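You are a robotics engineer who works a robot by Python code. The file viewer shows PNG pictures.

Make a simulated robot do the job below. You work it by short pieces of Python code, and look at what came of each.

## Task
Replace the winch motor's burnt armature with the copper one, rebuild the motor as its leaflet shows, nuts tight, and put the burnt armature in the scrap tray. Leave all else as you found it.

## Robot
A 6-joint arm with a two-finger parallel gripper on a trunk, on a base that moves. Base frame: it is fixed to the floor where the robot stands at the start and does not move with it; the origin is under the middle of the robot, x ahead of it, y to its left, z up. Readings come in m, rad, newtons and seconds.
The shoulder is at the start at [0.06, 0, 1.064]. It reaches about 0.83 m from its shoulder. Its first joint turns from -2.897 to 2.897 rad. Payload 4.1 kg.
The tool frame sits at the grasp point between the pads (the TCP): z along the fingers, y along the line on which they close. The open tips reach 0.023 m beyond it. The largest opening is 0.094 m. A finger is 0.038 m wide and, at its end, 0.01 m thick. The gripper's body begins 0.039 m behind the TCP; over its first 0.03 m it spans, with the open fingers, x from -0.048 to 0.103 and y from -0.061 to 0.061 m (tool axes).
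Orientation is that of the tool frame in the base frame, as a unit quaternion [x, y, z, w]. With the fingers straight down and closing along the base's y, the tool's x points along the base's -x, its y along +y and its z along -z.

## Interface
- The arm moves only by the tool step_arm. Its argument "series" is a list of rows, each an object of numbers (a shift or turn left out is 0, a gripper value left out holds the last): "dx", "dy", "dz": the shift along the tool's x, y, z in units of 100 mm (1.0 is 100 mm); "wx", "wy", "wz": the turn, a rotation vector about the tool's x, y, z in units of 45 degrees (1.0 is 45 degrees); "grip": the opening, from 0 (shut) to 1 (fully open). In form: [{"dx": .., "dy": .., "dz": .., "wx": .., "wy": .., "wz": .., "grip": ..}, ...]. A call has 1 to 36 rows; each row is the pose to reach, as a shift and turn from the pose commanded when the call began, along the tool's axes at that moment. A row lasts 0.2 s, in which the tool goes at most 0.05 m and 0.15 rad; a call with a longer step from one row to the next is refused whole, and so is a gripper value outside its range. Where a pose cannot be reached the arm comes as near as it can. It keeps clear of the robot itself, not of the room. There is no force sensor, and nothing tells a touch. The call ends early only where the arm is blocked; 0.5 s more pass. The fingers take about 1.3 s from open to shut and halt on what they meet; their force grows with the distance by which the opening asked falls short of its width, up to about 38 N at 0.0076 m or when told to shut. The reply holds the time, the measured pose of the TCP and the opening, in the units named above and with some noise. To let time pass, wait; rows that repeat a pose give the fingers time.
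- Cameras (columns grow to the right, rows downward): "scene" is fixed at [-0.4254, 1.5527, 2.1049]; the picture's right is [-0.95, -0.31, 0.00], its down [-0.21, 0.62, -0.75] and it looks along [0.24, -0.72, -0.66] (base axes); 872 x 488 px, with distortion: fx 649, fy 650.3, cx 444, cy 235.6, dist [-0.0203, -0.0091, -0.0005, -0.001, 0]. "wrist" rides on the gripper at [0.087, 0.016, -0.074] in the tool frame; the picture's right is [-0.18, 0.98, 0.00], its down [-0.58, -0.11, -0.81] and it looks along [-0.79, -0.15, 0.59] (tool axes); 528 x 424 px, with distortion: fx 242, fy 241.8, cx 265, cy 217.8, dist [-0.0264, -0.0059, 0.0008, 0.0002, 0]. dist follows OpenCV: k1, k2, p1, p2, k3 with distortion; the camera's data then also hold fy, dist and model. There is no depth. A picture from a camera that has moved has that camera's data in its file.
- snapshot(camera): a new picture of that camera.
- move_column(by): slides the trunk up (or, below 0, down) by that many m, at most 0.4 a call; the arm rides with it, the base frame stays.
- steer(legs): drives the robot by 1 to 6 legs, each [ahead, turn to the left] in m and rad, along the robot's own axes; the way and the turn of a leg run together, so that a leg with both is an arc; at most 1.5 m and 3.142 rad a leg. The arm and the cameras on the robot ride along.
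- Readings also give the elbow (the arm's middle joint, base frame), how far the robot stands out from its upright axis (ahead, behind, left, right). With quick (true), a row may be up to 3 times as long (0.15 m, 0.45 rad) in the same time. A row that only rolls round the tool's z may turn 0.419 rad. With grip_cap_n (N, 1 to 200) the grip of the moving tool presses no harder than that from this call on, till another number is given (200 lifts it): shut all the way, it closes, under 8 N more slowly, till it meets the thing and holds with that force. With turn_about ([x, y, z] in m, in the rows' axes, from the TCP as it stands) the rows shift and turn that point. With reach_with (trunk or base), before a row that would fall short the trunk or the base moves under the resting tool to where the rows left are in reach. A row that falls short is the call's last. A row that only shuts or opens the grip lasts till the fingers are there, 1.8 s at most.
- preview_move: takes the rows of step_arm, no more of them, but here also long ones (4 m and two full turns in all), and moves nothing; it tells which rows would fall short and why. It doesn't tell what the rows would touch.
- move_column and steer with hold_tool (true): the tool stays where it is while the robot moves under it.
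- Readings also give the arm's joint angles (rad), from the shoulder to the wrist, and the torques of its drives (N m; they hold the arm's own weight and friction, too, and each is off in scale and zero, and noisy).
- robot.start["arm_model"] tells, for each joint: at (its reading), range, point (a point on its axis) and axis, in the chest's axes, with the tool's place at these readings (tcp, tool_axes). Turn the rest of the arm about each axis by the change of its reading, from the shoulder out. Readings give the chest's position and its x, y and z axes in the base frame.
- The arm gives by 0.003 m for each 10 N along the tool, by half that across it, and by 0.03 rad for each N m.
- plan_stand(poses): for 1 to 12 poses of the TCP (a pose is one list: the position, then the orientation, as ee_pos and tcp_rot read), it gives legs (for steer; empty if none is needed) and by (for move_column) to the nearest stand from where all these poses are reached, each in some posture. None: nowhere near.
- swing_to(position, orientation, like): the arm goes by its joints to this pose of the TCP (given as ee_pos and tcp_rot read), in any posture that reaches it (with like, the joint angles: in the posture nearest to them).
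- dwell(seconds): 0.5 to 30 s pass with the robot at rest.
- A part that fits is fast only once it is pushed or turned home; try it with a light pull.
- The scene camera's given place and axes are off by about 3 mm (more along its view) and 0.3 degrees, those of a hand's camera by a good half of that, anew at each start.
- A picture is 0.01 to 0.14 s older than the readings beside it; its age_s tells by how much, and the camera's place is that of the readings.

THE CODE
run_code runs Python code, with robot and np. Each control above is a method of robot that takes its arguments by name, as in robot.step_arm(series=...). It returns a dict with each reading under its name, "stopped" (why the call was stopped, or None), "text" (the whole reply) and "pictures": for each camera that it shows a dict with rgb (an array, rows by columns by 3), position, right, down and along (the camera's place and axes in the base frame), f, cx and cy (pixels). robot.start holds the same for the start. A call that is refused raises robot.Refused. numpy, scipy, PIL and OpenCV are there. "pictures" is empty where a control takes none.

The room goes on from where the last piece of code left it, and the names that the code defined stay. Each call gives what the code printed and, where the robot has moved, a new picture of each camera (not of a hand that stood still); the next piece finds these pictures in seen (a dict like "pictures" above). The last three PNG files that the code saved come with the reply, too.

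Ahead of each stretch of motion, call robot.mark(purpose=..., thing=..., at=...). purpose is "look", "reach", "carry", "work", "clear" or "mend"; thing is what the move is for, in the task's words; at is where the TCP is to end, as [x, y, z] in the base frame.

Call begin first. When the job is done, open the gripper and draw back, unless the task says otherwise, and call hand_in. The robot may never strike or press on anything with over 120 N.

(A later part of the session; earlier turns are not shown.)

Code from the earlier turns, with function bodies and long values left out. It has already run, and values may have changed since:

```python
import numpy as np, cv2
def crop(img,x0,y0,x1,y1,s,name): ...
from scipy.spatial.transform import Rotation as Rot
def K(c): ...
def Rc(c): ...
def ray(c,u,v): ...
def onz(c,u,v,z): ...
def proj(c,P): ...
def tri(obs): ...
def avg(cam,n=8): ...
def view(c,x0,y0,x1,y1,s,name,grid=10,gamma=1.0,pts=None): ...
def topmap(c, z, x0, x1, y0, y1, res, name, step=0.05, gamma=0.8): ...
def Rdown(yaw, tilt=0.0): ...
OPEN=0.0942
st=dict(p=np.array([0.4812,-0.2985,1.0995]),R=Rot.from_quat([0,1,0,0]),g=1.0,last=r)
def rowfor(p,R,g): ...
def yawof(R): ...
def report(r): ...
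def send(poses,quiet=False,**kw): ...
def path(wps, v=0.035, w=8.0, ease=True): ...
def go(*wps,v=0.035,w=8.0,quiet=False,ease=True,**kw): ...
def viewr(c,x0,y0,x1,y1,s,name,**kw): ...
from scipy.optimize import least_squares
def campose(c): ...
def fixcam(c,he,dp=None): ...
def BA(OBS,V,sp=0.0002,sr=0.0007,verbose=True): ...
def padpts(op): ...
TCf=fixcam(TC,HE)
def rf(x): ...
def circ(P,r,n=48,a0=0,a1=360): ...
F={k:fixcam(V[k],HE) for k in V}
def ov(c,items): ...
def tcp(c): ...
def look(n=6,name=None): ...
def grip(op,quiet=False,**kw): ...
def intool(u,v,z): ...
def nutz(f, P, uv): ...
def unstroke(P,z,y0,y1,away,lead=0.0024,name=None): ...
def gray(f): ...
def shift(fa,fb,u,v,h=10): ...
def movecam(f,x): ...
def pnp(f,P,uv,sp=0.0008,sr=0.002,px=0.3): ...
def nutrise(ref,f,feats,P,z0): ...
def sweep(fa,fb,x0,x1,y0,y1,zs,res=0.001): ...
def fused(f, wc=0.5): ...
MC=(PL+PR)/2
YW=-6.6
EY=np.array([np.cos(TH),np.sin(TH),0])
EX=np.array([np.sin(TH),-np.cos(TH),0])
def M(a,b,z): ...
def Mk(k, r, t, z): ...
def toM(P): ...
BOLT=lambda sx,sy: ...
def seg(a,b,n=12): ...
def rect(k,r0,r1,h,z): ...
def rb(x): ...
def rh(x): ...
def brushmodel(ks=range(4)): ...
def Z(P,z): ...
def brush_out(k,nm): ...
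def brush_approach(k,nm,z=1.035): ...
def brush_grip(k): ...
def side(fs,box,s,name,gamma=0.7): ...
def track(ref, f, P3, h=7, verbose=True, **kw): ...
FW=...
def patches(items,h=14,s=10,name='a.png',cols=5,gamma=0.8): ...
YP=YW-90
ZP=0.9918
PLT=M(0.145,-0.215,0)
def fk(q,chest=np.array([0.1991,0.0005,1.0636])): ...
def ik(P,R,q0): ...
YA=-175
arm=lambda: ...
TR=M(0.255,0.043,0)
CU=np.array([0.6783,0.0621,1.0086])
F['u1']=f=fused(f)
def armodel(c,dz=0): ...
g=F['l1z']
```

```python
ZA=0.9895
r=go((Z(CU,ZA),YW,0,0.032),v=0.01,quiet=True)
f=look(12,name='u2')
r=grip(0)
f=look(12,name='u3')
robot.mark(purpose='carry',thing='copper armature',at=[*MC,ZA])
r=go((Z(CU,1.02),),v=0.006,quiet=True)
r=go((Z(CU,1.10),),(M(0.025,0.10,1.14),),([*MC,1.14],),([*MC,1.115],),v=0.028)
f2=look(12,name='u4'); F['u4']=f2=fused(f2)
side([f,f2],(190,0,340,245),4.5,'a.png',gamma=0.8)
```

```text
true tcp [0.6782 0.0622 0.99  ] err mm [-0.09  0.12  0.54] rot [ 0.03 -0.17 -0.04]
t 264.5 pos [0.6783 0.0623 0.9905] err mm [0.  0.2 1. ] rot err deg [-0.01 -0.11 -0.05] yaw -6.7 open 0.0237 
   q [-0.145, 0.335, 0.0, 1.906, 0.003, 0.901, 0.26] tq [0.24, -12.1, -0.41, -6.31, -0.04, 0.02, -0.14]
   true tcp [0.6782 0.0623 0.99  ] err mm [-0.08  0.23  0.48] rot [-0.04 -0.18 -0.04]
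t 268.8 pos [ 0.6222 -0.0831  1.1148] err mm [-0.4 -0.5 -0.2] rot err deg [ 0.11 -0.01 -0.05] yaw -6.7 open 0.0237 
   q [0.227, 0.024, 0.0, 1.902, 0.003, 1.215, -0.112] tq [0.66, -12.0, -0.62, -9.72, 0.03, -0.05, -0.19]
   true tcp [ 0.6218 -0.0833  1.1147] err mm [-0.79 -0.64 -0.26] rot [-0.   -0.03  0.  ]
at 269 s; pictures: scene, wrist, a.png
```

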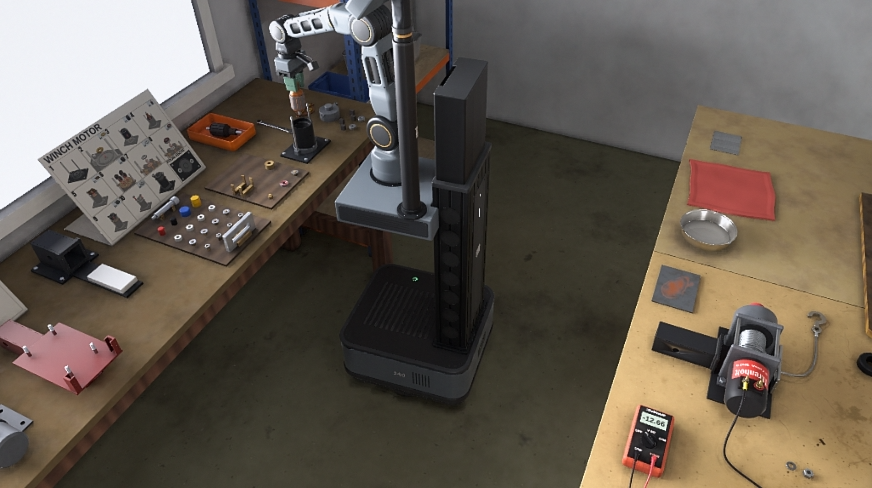

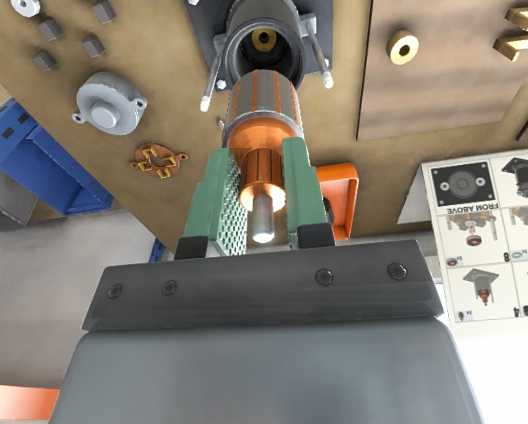

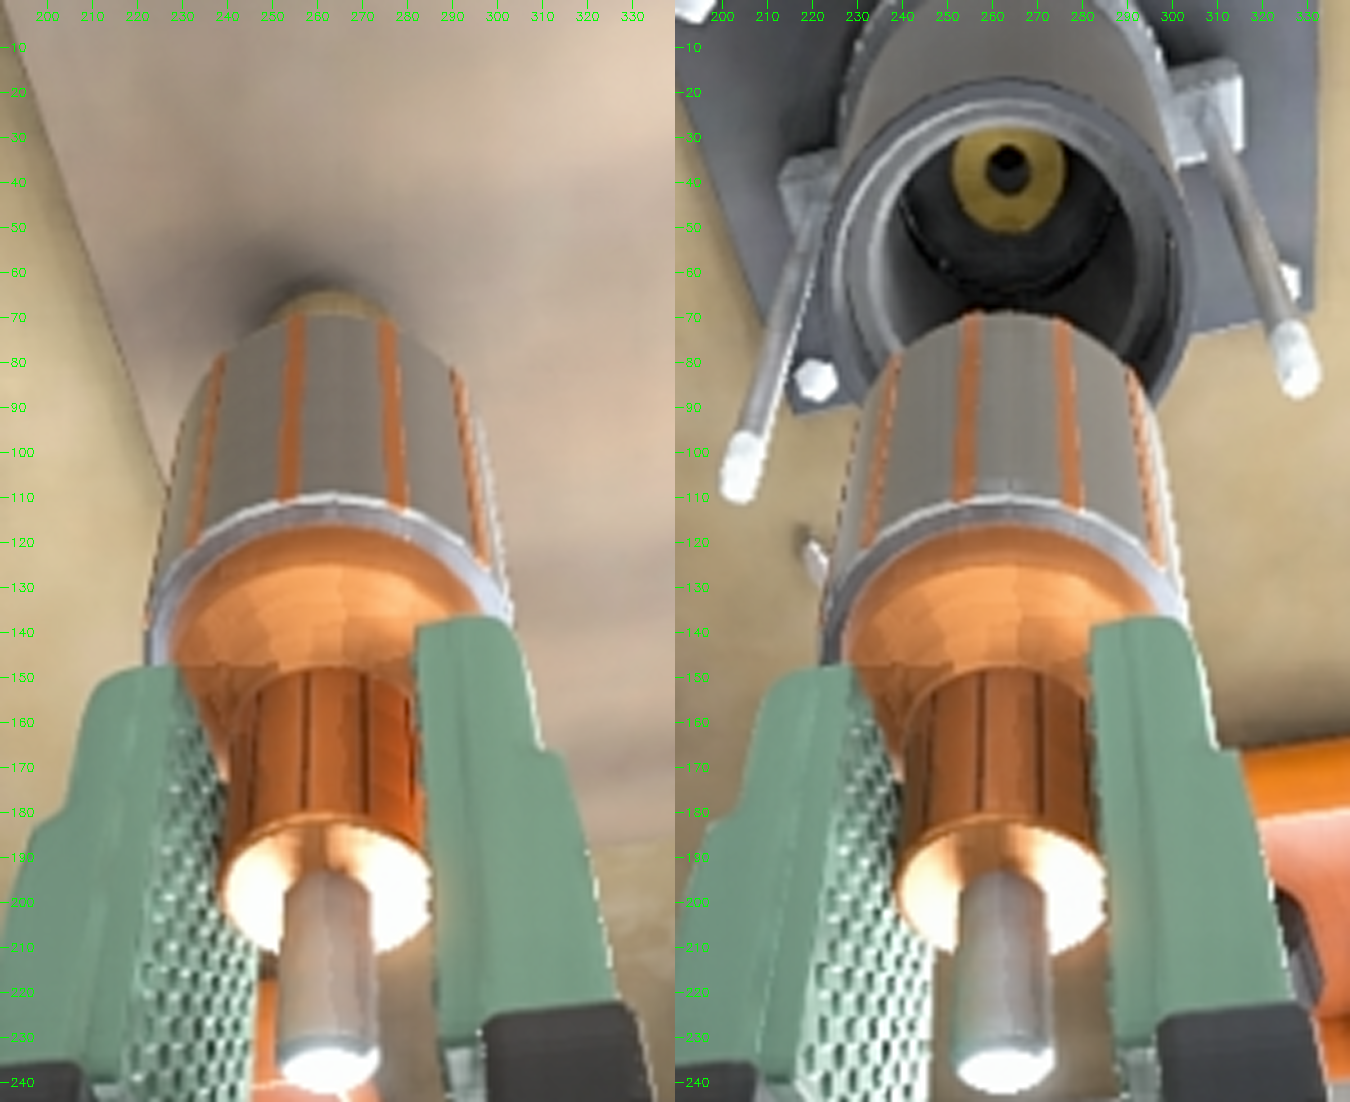

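```python
f=F['u4']
g=pnp(f,[M(0,.047,1.0125),M(0,-.047,1.0125),M(0.0445,-0.0645,0.872)],[(328,83),(203.3,106.8),(220.3,84.2)],px=0.5)
print(g['res'].round(1).tolist(),g['dx']*1000,toM(g['tcp'])*1000,np.degrees((g['R']*st['R'].inv()).as_rotvec()))
F['u4']=g
print('washer',toM(onz(g,263.3,37.3,0.8835))*1000,toM(onz(g,263.3,37.3,0.887))*1000,toM(onz(F['u0'],241.2,49.3,0.8835))*1000,toM(onz(F['u0'],241.2,49.3,0.887))*1000)
def tcirc(z,r,n=48,a0=0,a1=360,c=(0,0)): return circ([c[0],c[1],z],r,n,a0,a1)
za=0.9897
tp=np.concatenate([tcirc(za-1.0086,0.0045,24),tcirc(za-0.9864,0.012),tcirc(za-0.9635,0.012,24,-90,90),tcirc(za-0.949,0.024,40,-100,100),tcirc(za-0.900,0.024,24,-90,90)])
pts=np.concatenate([proj(TCf,tp),proj(g,np.concatenate([circ(M(0,0,0.964),0.036,80),circ(M(0,0,0.885),0.013,30)]))])
view(g,205,10,325,130,10,'a.png',pts=pts,gamma=0.7)
view(g,205,125,325,245,10,'b.png',pts=pts,gamma=1)
```

```text
[[0.3, 0.4], [-0.3, 0.0], [0.1, -0.3]] [ 0.6216  0.2147  0.74    0.8083  0.0682 -0.4572] [   0.3204   -0.0273 1115.6251] [ 0.042  -0.0234 -0.0252]
washer [  1.4458  -0.5696 883.5   ] [  0.4299  -0.3644 887.    ] [  0.7994  -0.2675 883.5   ] [  0.3501   0.2322 887.    ]
at 269 s; pictures: a.png, b.png
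```

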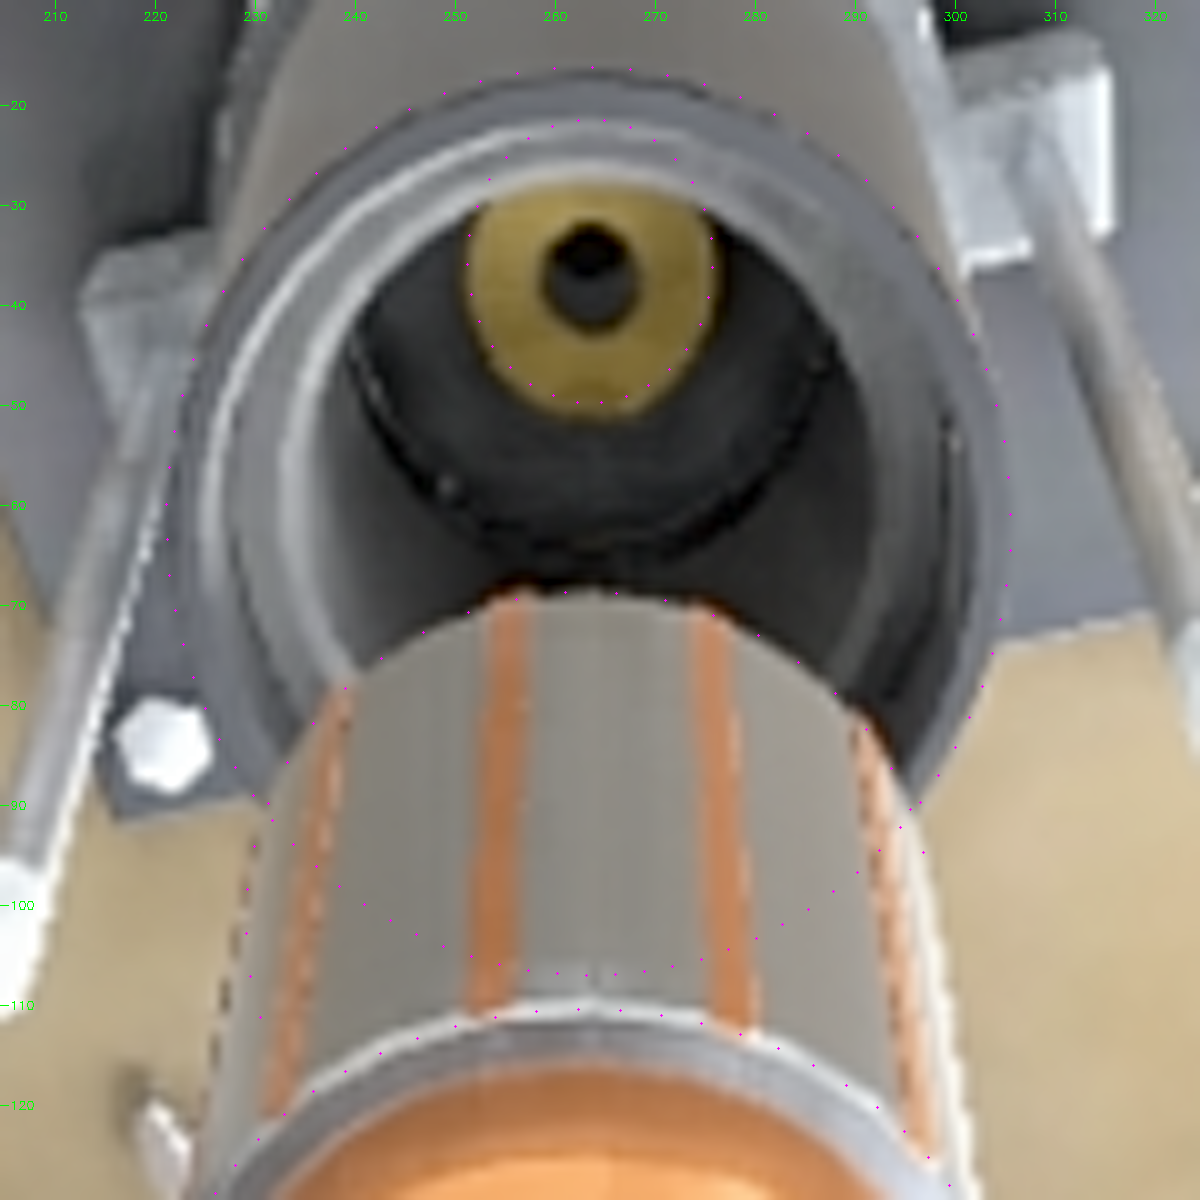

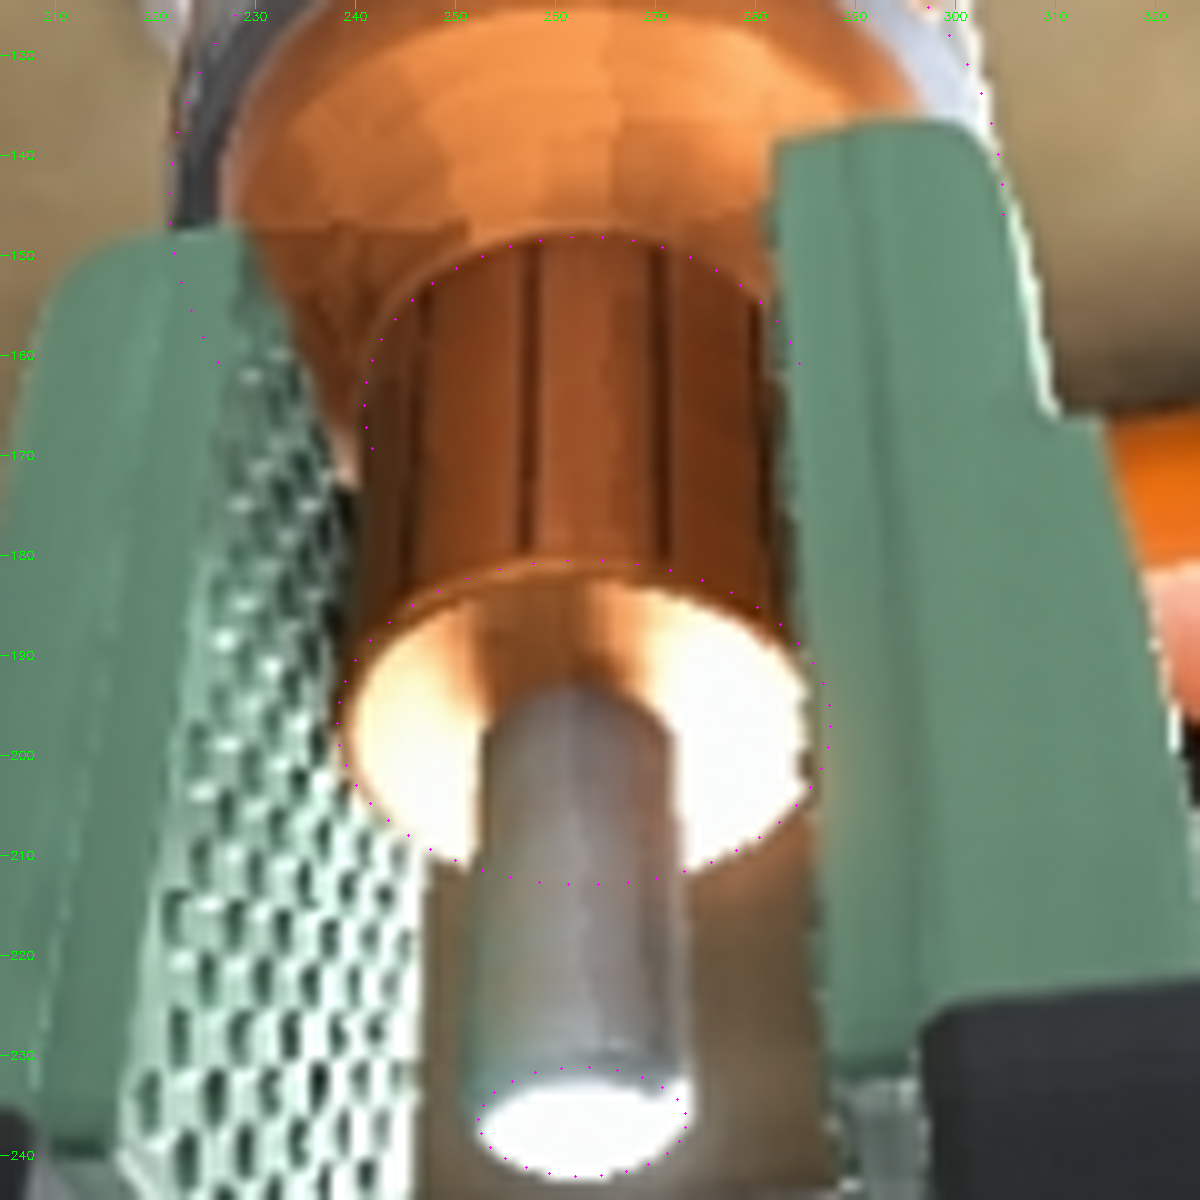

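```python
r=go(([*MC,1.052],),v=0.016,quiet=True)
r=go(([*MC,1.008],),v=0.006)
f=look(12,name='u5'); F['u5']=g=track(F['w0'],f,[FW[i] for i in (0,1,2,6)]+[M(-0.055,-0.0755,0.8685),M(-0.008,-0.053,0.882)])
view(g,190,60,340,245,6,'a.png',gamma=0.8)
```

```text
t 272.2 pos [ 0.6226 -0.0825  1.0091] err mm [-0.   0.1  1.1] rot err deg [ 0.11 -0.01 -0.05] yaw -6.7 open 0.0237 
   q [0.227, 0.162, 0.0, 2.082, 0.005, 0.897, -0.113] tq [0.09, -12.9, -0.5, -8.71, 0.04, -0.06, -0.11]
   true tcp [ 0.6224 -0.0819  1.0086] err mm [-0.26  0.69  0.59] rot [ 0.09 -0.02  0.08]
   reg tcp(M) mm [   0.43   -0.23 1007.21] cmd [   0.    0. 1008.] rot [ 0.12  0.02 -0.18] res [0.1 0.1 0.1 0.1 0.2 0.1]
at 272 s; pictures: scene, wrist, a.png
```

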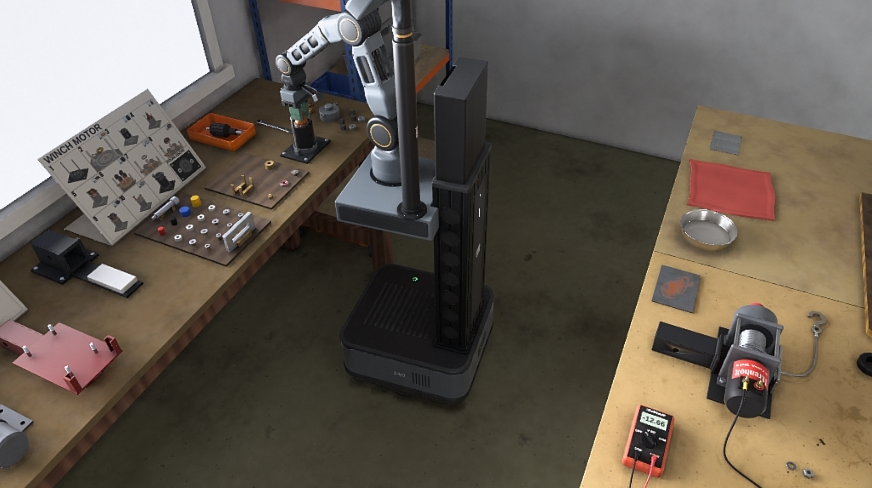

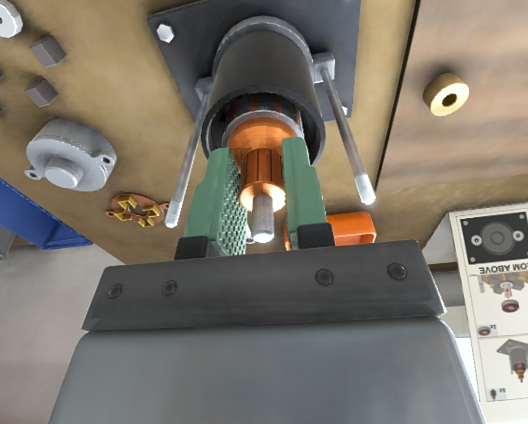

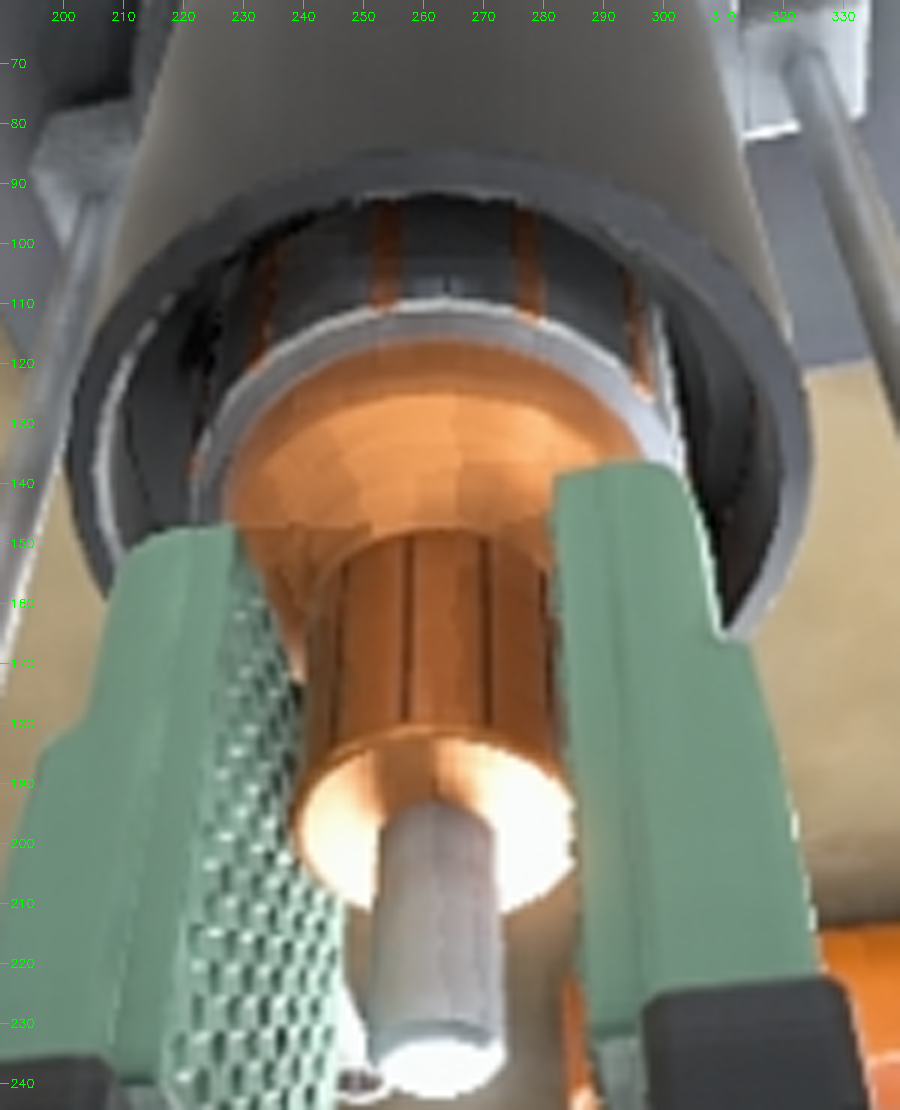

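```python
FB=[FW[i] for i in (0,1,2,6)]+[M(-0.055,-0.0755,0.8685),M(-0.008,-0.053,0.882)]
r=go((M(-0.0003,0.0002,0.996),),v=0.003)
f=look(12,name='u6'); F['u6']=g=track(F['u5'],f,FB)
robot.mark(purpose='work',thing='copper armature',at=[*MC,0.987])
if toM(g['tcp'])[2]<0.9975:
    r=go((M(-0.0003,0.0002,0.9865),),v=0.002)
    f=look(12,name='u7'); F['u7']=g=track(F['u6'],f,FB)
view(g,190,60,340,245,6,'a.png',gamma=0.8)
```

```text
t 273.6 pos [ 0.6225 -0.0825  0.9962] err mm [ 0.1 -0.1  0.2] rot err deg [ 0.11 -0.01 -0.05] yaw -6.7 open 0.0237 
   q [0.227, 0.183, 0.0, 2.094, 0.005, 0.864, -0.113] tq [0.4, -13.29, -0.31, -8.63, 0.02, -0.05, -0.19]
   true tcp [ 0.622  -0.0835  0.997 ] err mm [-0.37 -1.13  1.  ] rot [0.15 0.02 0.03]
   reg tcp(M) mm [  0.8   -0.57 995.66] cmd [ -0.3   0.2 996. ] rot [ 0.15 -0.02 -0.06] res [0.1 0.1 0.1 0.5 0.2 0.5]
t 275.0 pos [ 0.6222 -0.0817  0.9896] err mm [-0.2  0.7  3.1] rot err deg [ 0.    0.   -0.05] yaw -6.7 open 0.0237 
   q [0.225, 0.199, 0.0, 2.098, 0.003, 0.845, -0.112] tq [0.3, -10.09, -0.49, -7.02, 0.01, -0.4, -0.16]
   true tcp [ 0.6232 -0.0825  0.9904] err mm [ 0.8  -0.08  3.94] rot [ 0.03 -0.1   0.03]
   reg tcp(M) mm [  1.05  -0.25 988.88] cmd [ -0.3   0.2 986.5] rot [ 0.08 -0.07 -0.02] res [0.1 0.2 0.1 0.1 0.2 0. ]
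at 275 s; pictures: scene, wrist, a.png
```

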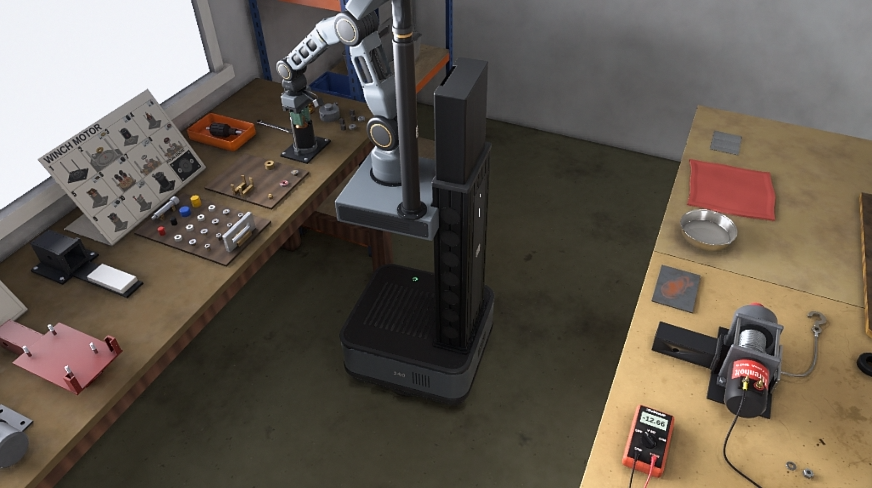

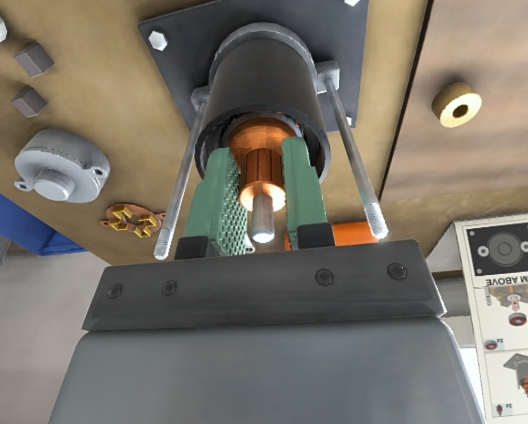

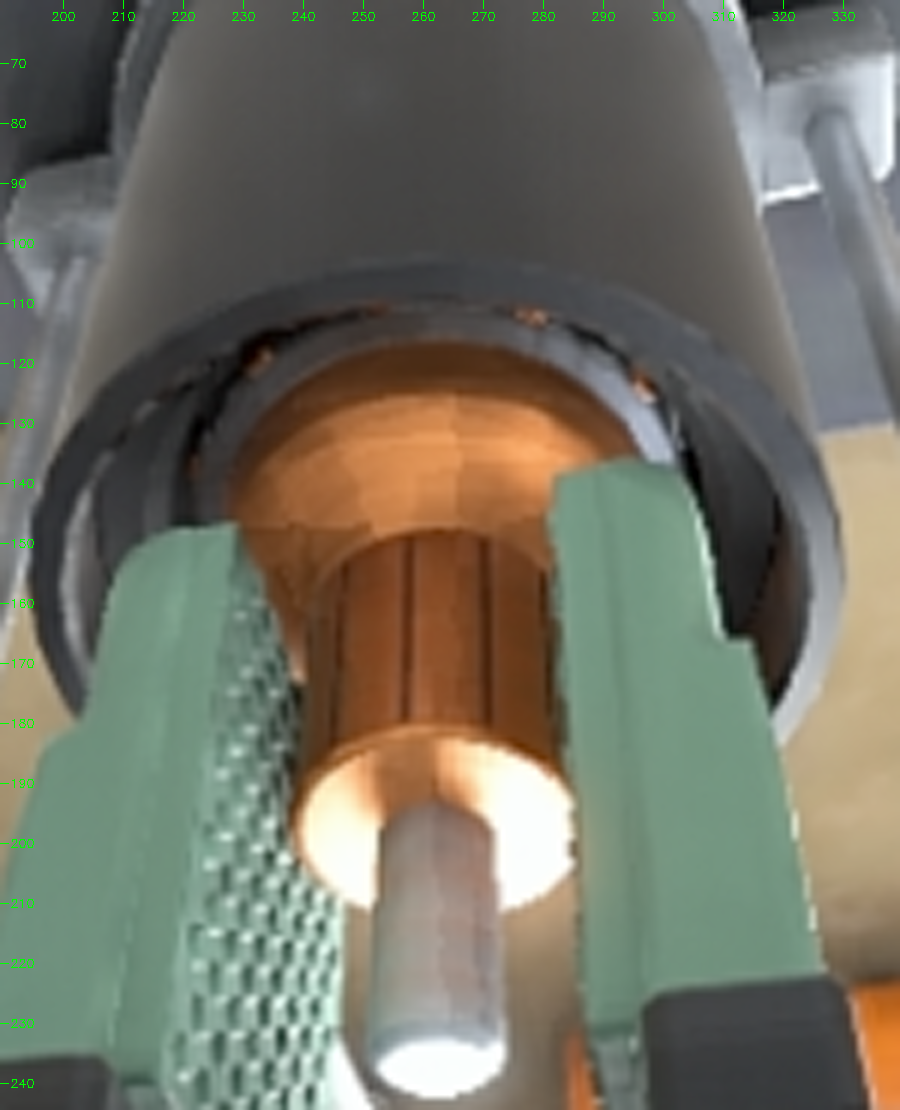

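```python
r=go((M(0,0,0.983),),v=0.002)
f=look(12,name='u8'); F['u8']=g=track(F['u7'],f,FB); print(shift(F['u7'],f,262,236,8))
r=go((M(0,0,0.9925),),v=0.003)
f=look(12,name='u9'); F['u9']=g=track(F['u7'],f,FB); print(shift(F['u7'],f,262,236,8))
```

```text
t 275.6 pos [ 0.6221 -0.0816  0.9896] err mm [-0.5  1.   6.6] rot err deg [ 0.    0.   -0.05] yaw -6.7 open 0.0237 
   q [0.225, 0.201, 0.0, 2.098, 0.002, 0.843, -0.11] tq [0.47, -6.91, -0.42, -5.07, -0.03, -0.55, -0.09]
   true tcp [ 0.623  -0.0823  0.9904] err mm [0.38 0.31 7.44] rot [-0.01 -0.16  0.04]
   reg tcp(M) mm [  0.96  -0.19 988.88] cmd [  0.   0. 983.] rot [ 0.02 -0.11  0.01] res [0.1 0.1 0.1 0.  0.2 0.1]
[-0.02  0.  ]
t 276.9 pos [ 0.6225 -0.0831  0.9931] err mm [-0.1 -0.5  0.6] rot err deg [ 0.24  0.1  -0.05] yaw -6.7 open 0.0237 
   q [0.225, 0.192, 0.0, 2.098, 0.003, 0.853, -0.112] tq [-0.16, -13.48, -0.44, -8.66, -0.08, 0.06, -0.1]
   true tcp [ 0.6218 -0.0824  0.9928] err mm [-0.81  0.24  0.26] rot [ 0.1  -0.    0.03]
   reg tcp(M) mm [  0.83  -0.18 991.86] cmd [  0.    0.  992.5] rot [ 0.15 -0.    0.04] res [0.1 0.1 0.1 0.2 0.1 0. ]
[-0.02  0.01]
at 277 s; pictures: scene, wrist
```

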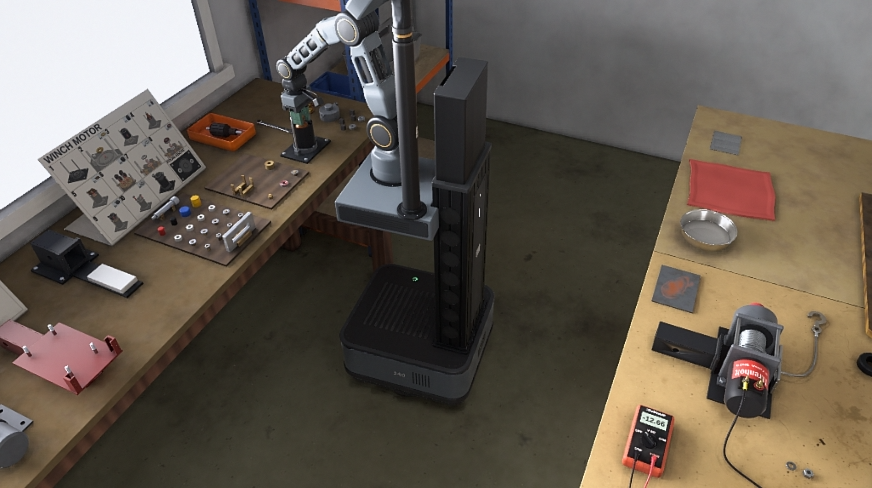

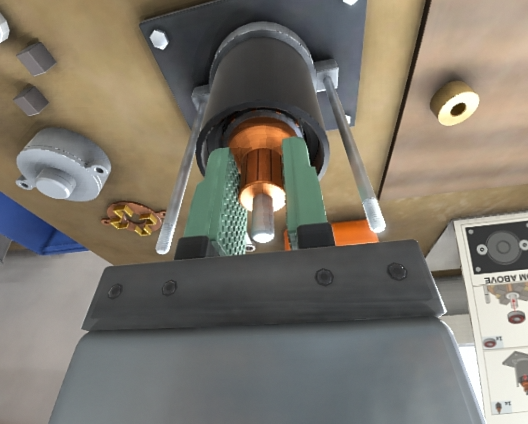

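```python
r=go((M(0,0,0.986),),v=0.003)
robot.mark(purpose='clear',thing='copper armature',at=[*MC,1.04])
r=send([(M(0,0,0.989),st['R'],st['g']),(M(0,0,0.989),st['R'],0.036/OPEN)],quiet=True)
r=go((M(0,0,1.0158),),v=0.014)
f=look(12,name='u10'); F['u10']=g=track(F['w0'],f,FB)
pts=np.concatenate([circ(M(0,0,1.0086),0.0045,24),circ(M(0,0,0.9865),0.012)])
view(g,220,115,310,210,10,'a.png',pts=proj(g,pts),grid=5)
view(F['w0'],220,115,310,210,10,'b.png',pts=proj(F['w0'],pts),grid=5)
```

```text
t 277.8 pos [ 0.6232 -0.0833  0.9893] err mm [ 0.6 -0.7  3.3] rot err deg [ 0.23 -0.01 -0.05] yaw -6.7 open 0.0237 
   q [0.225, 0.199, 0.0, 2.098, 0.003, 0.845, -0.112] tq [0.33, -10.06, -0.45, -7.31, 0.01, -0.43, -0.14]
t 279.6 pos [ 0.6223 -0.0825  1.0166] err mm [-0.3  0.1  0.8] rot err deg [ 0.23 -0.01 -0.05] yaw -6.7 open 0.0355 
   q [0.227, 0.148, 0.0, 2.07, 0.003, 0.923, -0.112] tq [-0.1, -9.45, -0.69, -6.98, 0.02, 0.05, -0.08]
   true tcp [ 0.6222 -0.0832  1.0165] err mm [-0.48 -0.6   0.71] rot [ 0.13 -0.05 -0.02]
   reg tcp(M) mm [   0.6    -0.71 1016.14] cmd [   0.     0.  1015.8] rot [ 0.1   0.1  -0.15] res [0.2 0.1 0.9 0.3 0.2 0.2]
at 280 s; pictures: scene, wrist, a.png, b.png
```

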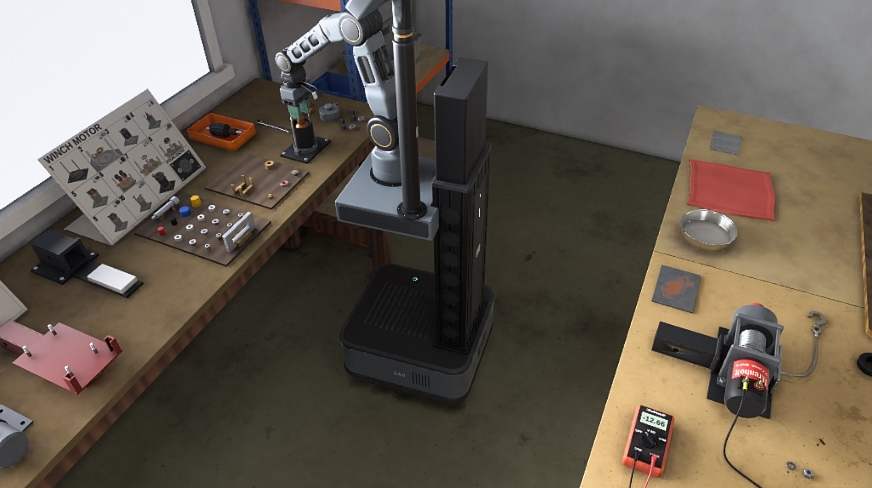

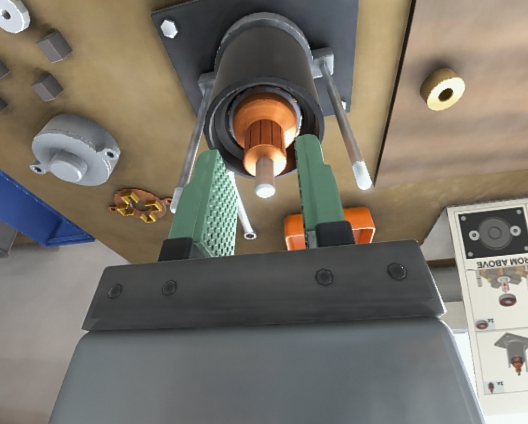

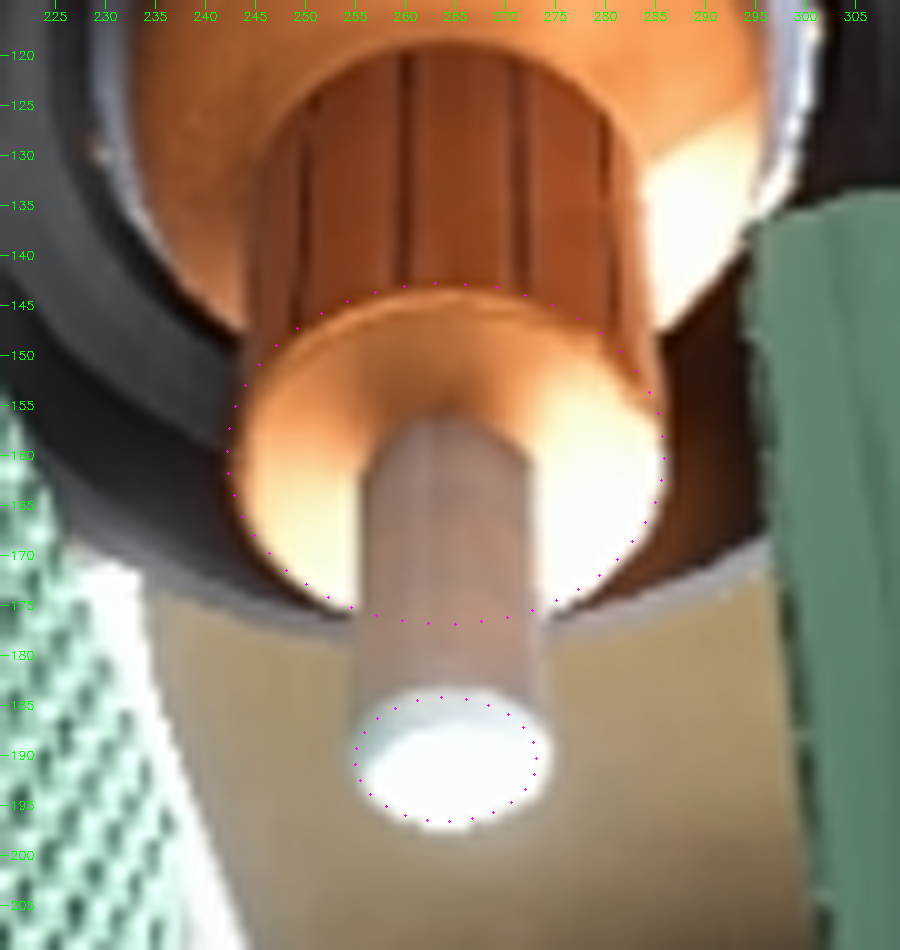

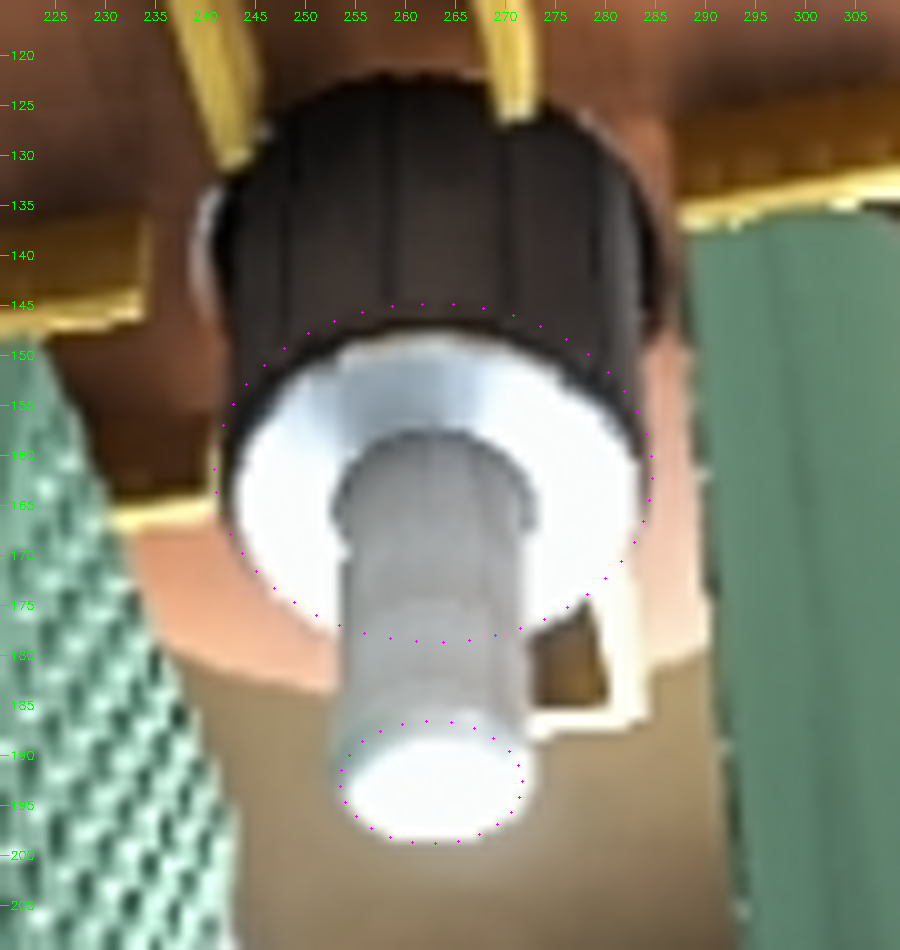

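```python
PL2=PLT+0.0043*EX
robot.mark(purpose='reach',thing='brush plate',at=list(Z(PL2,0.888)))
r=go(([*MC,1.05],YW),(M(0.06,-0.09,1.06),-50,0,0.06),(Z(PL2,0.99),YP,0,0.072),(Z(PL2,0.93),YP),(Z(PL2,0.90),YP))
f=look(12,name='r0'); F['r0']=f=fused(f)
view(f,185,35,345,235,6,'a.png')
```

```text
t 283.7 pos [ 0.746  -0.3136  0.9   ] err mm [-0.2 -0.2  0. ] rot err deg [0.18 0.31 0.03] yaw -96.6 open 0.0717 
   q [0.574, 0.935, 0.0, 1.176, 0.002, 1.033, 1.112] tq [0.22, -18.7, -0.39, -7.05, 0.02, 0.09, -0.13]
   true tcp [ 0.7462 -0.315   0.901 ] err mm [-0.04 -1.6   0.95] rot [ 0.1   0.21 -0.05]
at 284 s; pictures: scene, wrist, a.png
```

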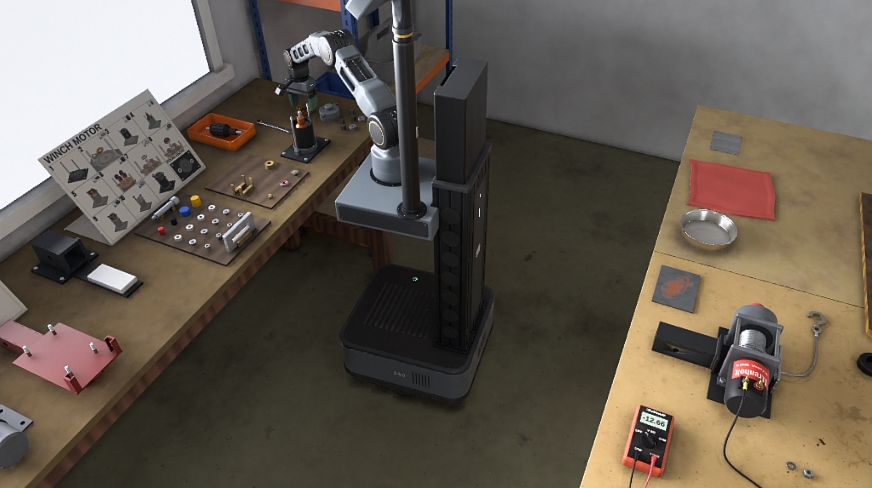

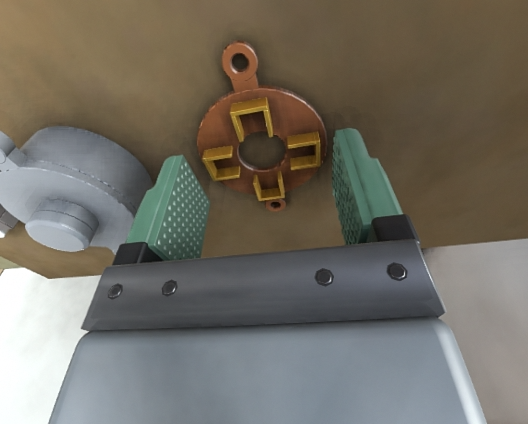

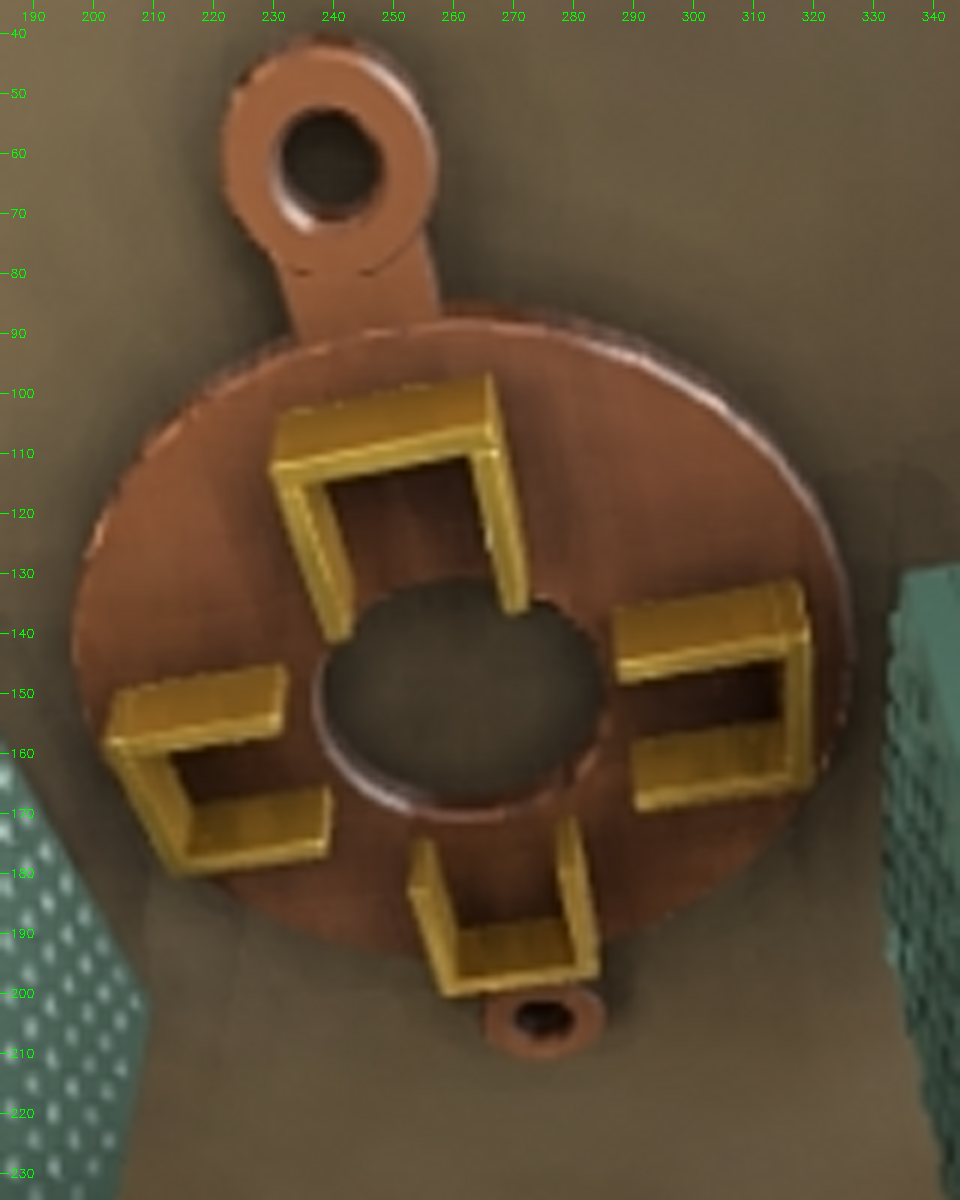

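```python
PM=np.array([[47,0,0],[-47,0,0],[30.7,-8.3,-8],[30.7,8.3,-8],[8.3,-30.7,-8],[-8.3,-30.7,-8],[8.3,30.7,-8],[-8.3,30.7,-8],[-30.7,-8.3,-8],[-30.7,8.3,-8]])/1000
def fitpart(Pm,uv,z0,sr=0.004):
    uv=np.array(uv,float)
    e=lambda x: np.r_[((proj(TCf,Rot.from_rotvec(x[3:]).apply(Pm)+x[:3])-uv)/0.4).ravel(),x[3:5]/sr]
    s=least_squares(e,[0,0,z0,0,0,0],x_scale=1e-3,loss='soft_l1')
    print('   part in tool mm',(s.x[:3]*1000).round(2),'deg',np.degrees(s.x[3:]).round(2),'res',np.abs(s.fun[:-2]*0.4).max().round(1)); return s.x
def lk(fa,fb,a,b=None,h=6):
    a=np.float32(a); b=a.copy() if b is None else np.float32(b)
    p,ok,e=cv2.calcOpticalFlowPyrLK(gray(fa).astype(np.uint8),gray(fb).astype(np.uint8),a[:,None],b[:,None].copy(),winSize=(2*h+1,2*h+1),maxLevel=0,criteria=(3,60,0.001),flags=cv2.OPTFLOW_USE_INITIAL_FLOW)
    return p[:,0]
uv0=[(239.3,62.3),(275.3,204.5),(229.8,112.3),(267.8,106.8),(202,158),(213.5,180.3),(319.5,140.5),(319.5,165.5),(258.5,200.7),(284,197)]
x0=fitpart(PM,uv0,0.035)
uv5=[(238.3,79.3),(275.8,220.5),(228.3,132.8),(268.5,127),(200.8,177),(213,199),(323,159.5),(323,184),(258.8,218),(286,214.7)]
x5=fitpart(PM,uv5,0.023)
```

```text
part in tool mm [ 2.25 -0.26 35.14] deg [-0.1   0.05 -0.04] res 1.1
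   part in tool mm [ 0.41 -0.18 22.61] deg [ 0.03 -0.07 -0.25] res 1.3
at 284 s; pictures: none, as the robot has not moved
```

```python
PL3=PL2+0.0019*EY-0.0002*EX
r=go((Z(PL3,0.888),),v=0.005,quiet=True)
r=grip(0)
robot.mark(purpose='carry',thing='brush plate',at=[*MC,ZP])
r=go((Z(PL3,0.93),),(Z(PL3,1.0),),(M(0.07,-0.09,1.066),),([*MC,1.066],),([*MC,1.046],))
f=look(12,name='r1'); F['r1']=f=fused(f)
uv=lk(F['q4'],f,uv5); print((uv-np.array(uv5)).round(1).tolist())
xh=fitpart(PM,uv,0.023)
side([F['q4'],f],(185,0,345,235),4.5,'a.png',gamma=1)
```

```text
t 285.9 pos [ 0.7459 -0.3123  0.8883] err mm [-0.4 -0.8  0.3] rot err deg [0.17 0.15 0.03] yaw -96.6 open 0.0612 
   q [0.571, 0.951, 0.0, 1.185, 0.002, 1.007, 1.115] tq [0.36, -19.09, -0.45, -7.09, 0.07, 0.0, -0.16]
t 289.0 pos [ 0.6221 -0.0818  1.046 ] err mm [-0.5  0.8  0. ] rot err deg [0.18 0.31 0.03] yaw -96.6 open 0.0612 
   q [0.225, 0.105, 0.0, 2.025, 0.003, 1.014, 1.461] tq [0.52, -10.31, -0.36, -6.8, 0.04, 0.05, -0.18]
   true tcp [ 0.6235 -0.0822  1.0458] err mm [ 0.86  0.46 -0.18] rot [0.18 0.19 0.  ]
[[0.6, 1.0], [-0.0, -0.1], [1.9, 1.3], [0.8, 0.8], [0.9, -0.4], [0.6, -0.5], [-0.1, -0.0], [-0.3, -0.4], [0.4, -0.1], [-0.1, -0.1]]
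   part in tool mm [-0.76 -0.14 23.8 ] deg [ 0.09 -0.1  -0.11] res 1.9
at 289 s; pictures: scene, wrist, a.png
```

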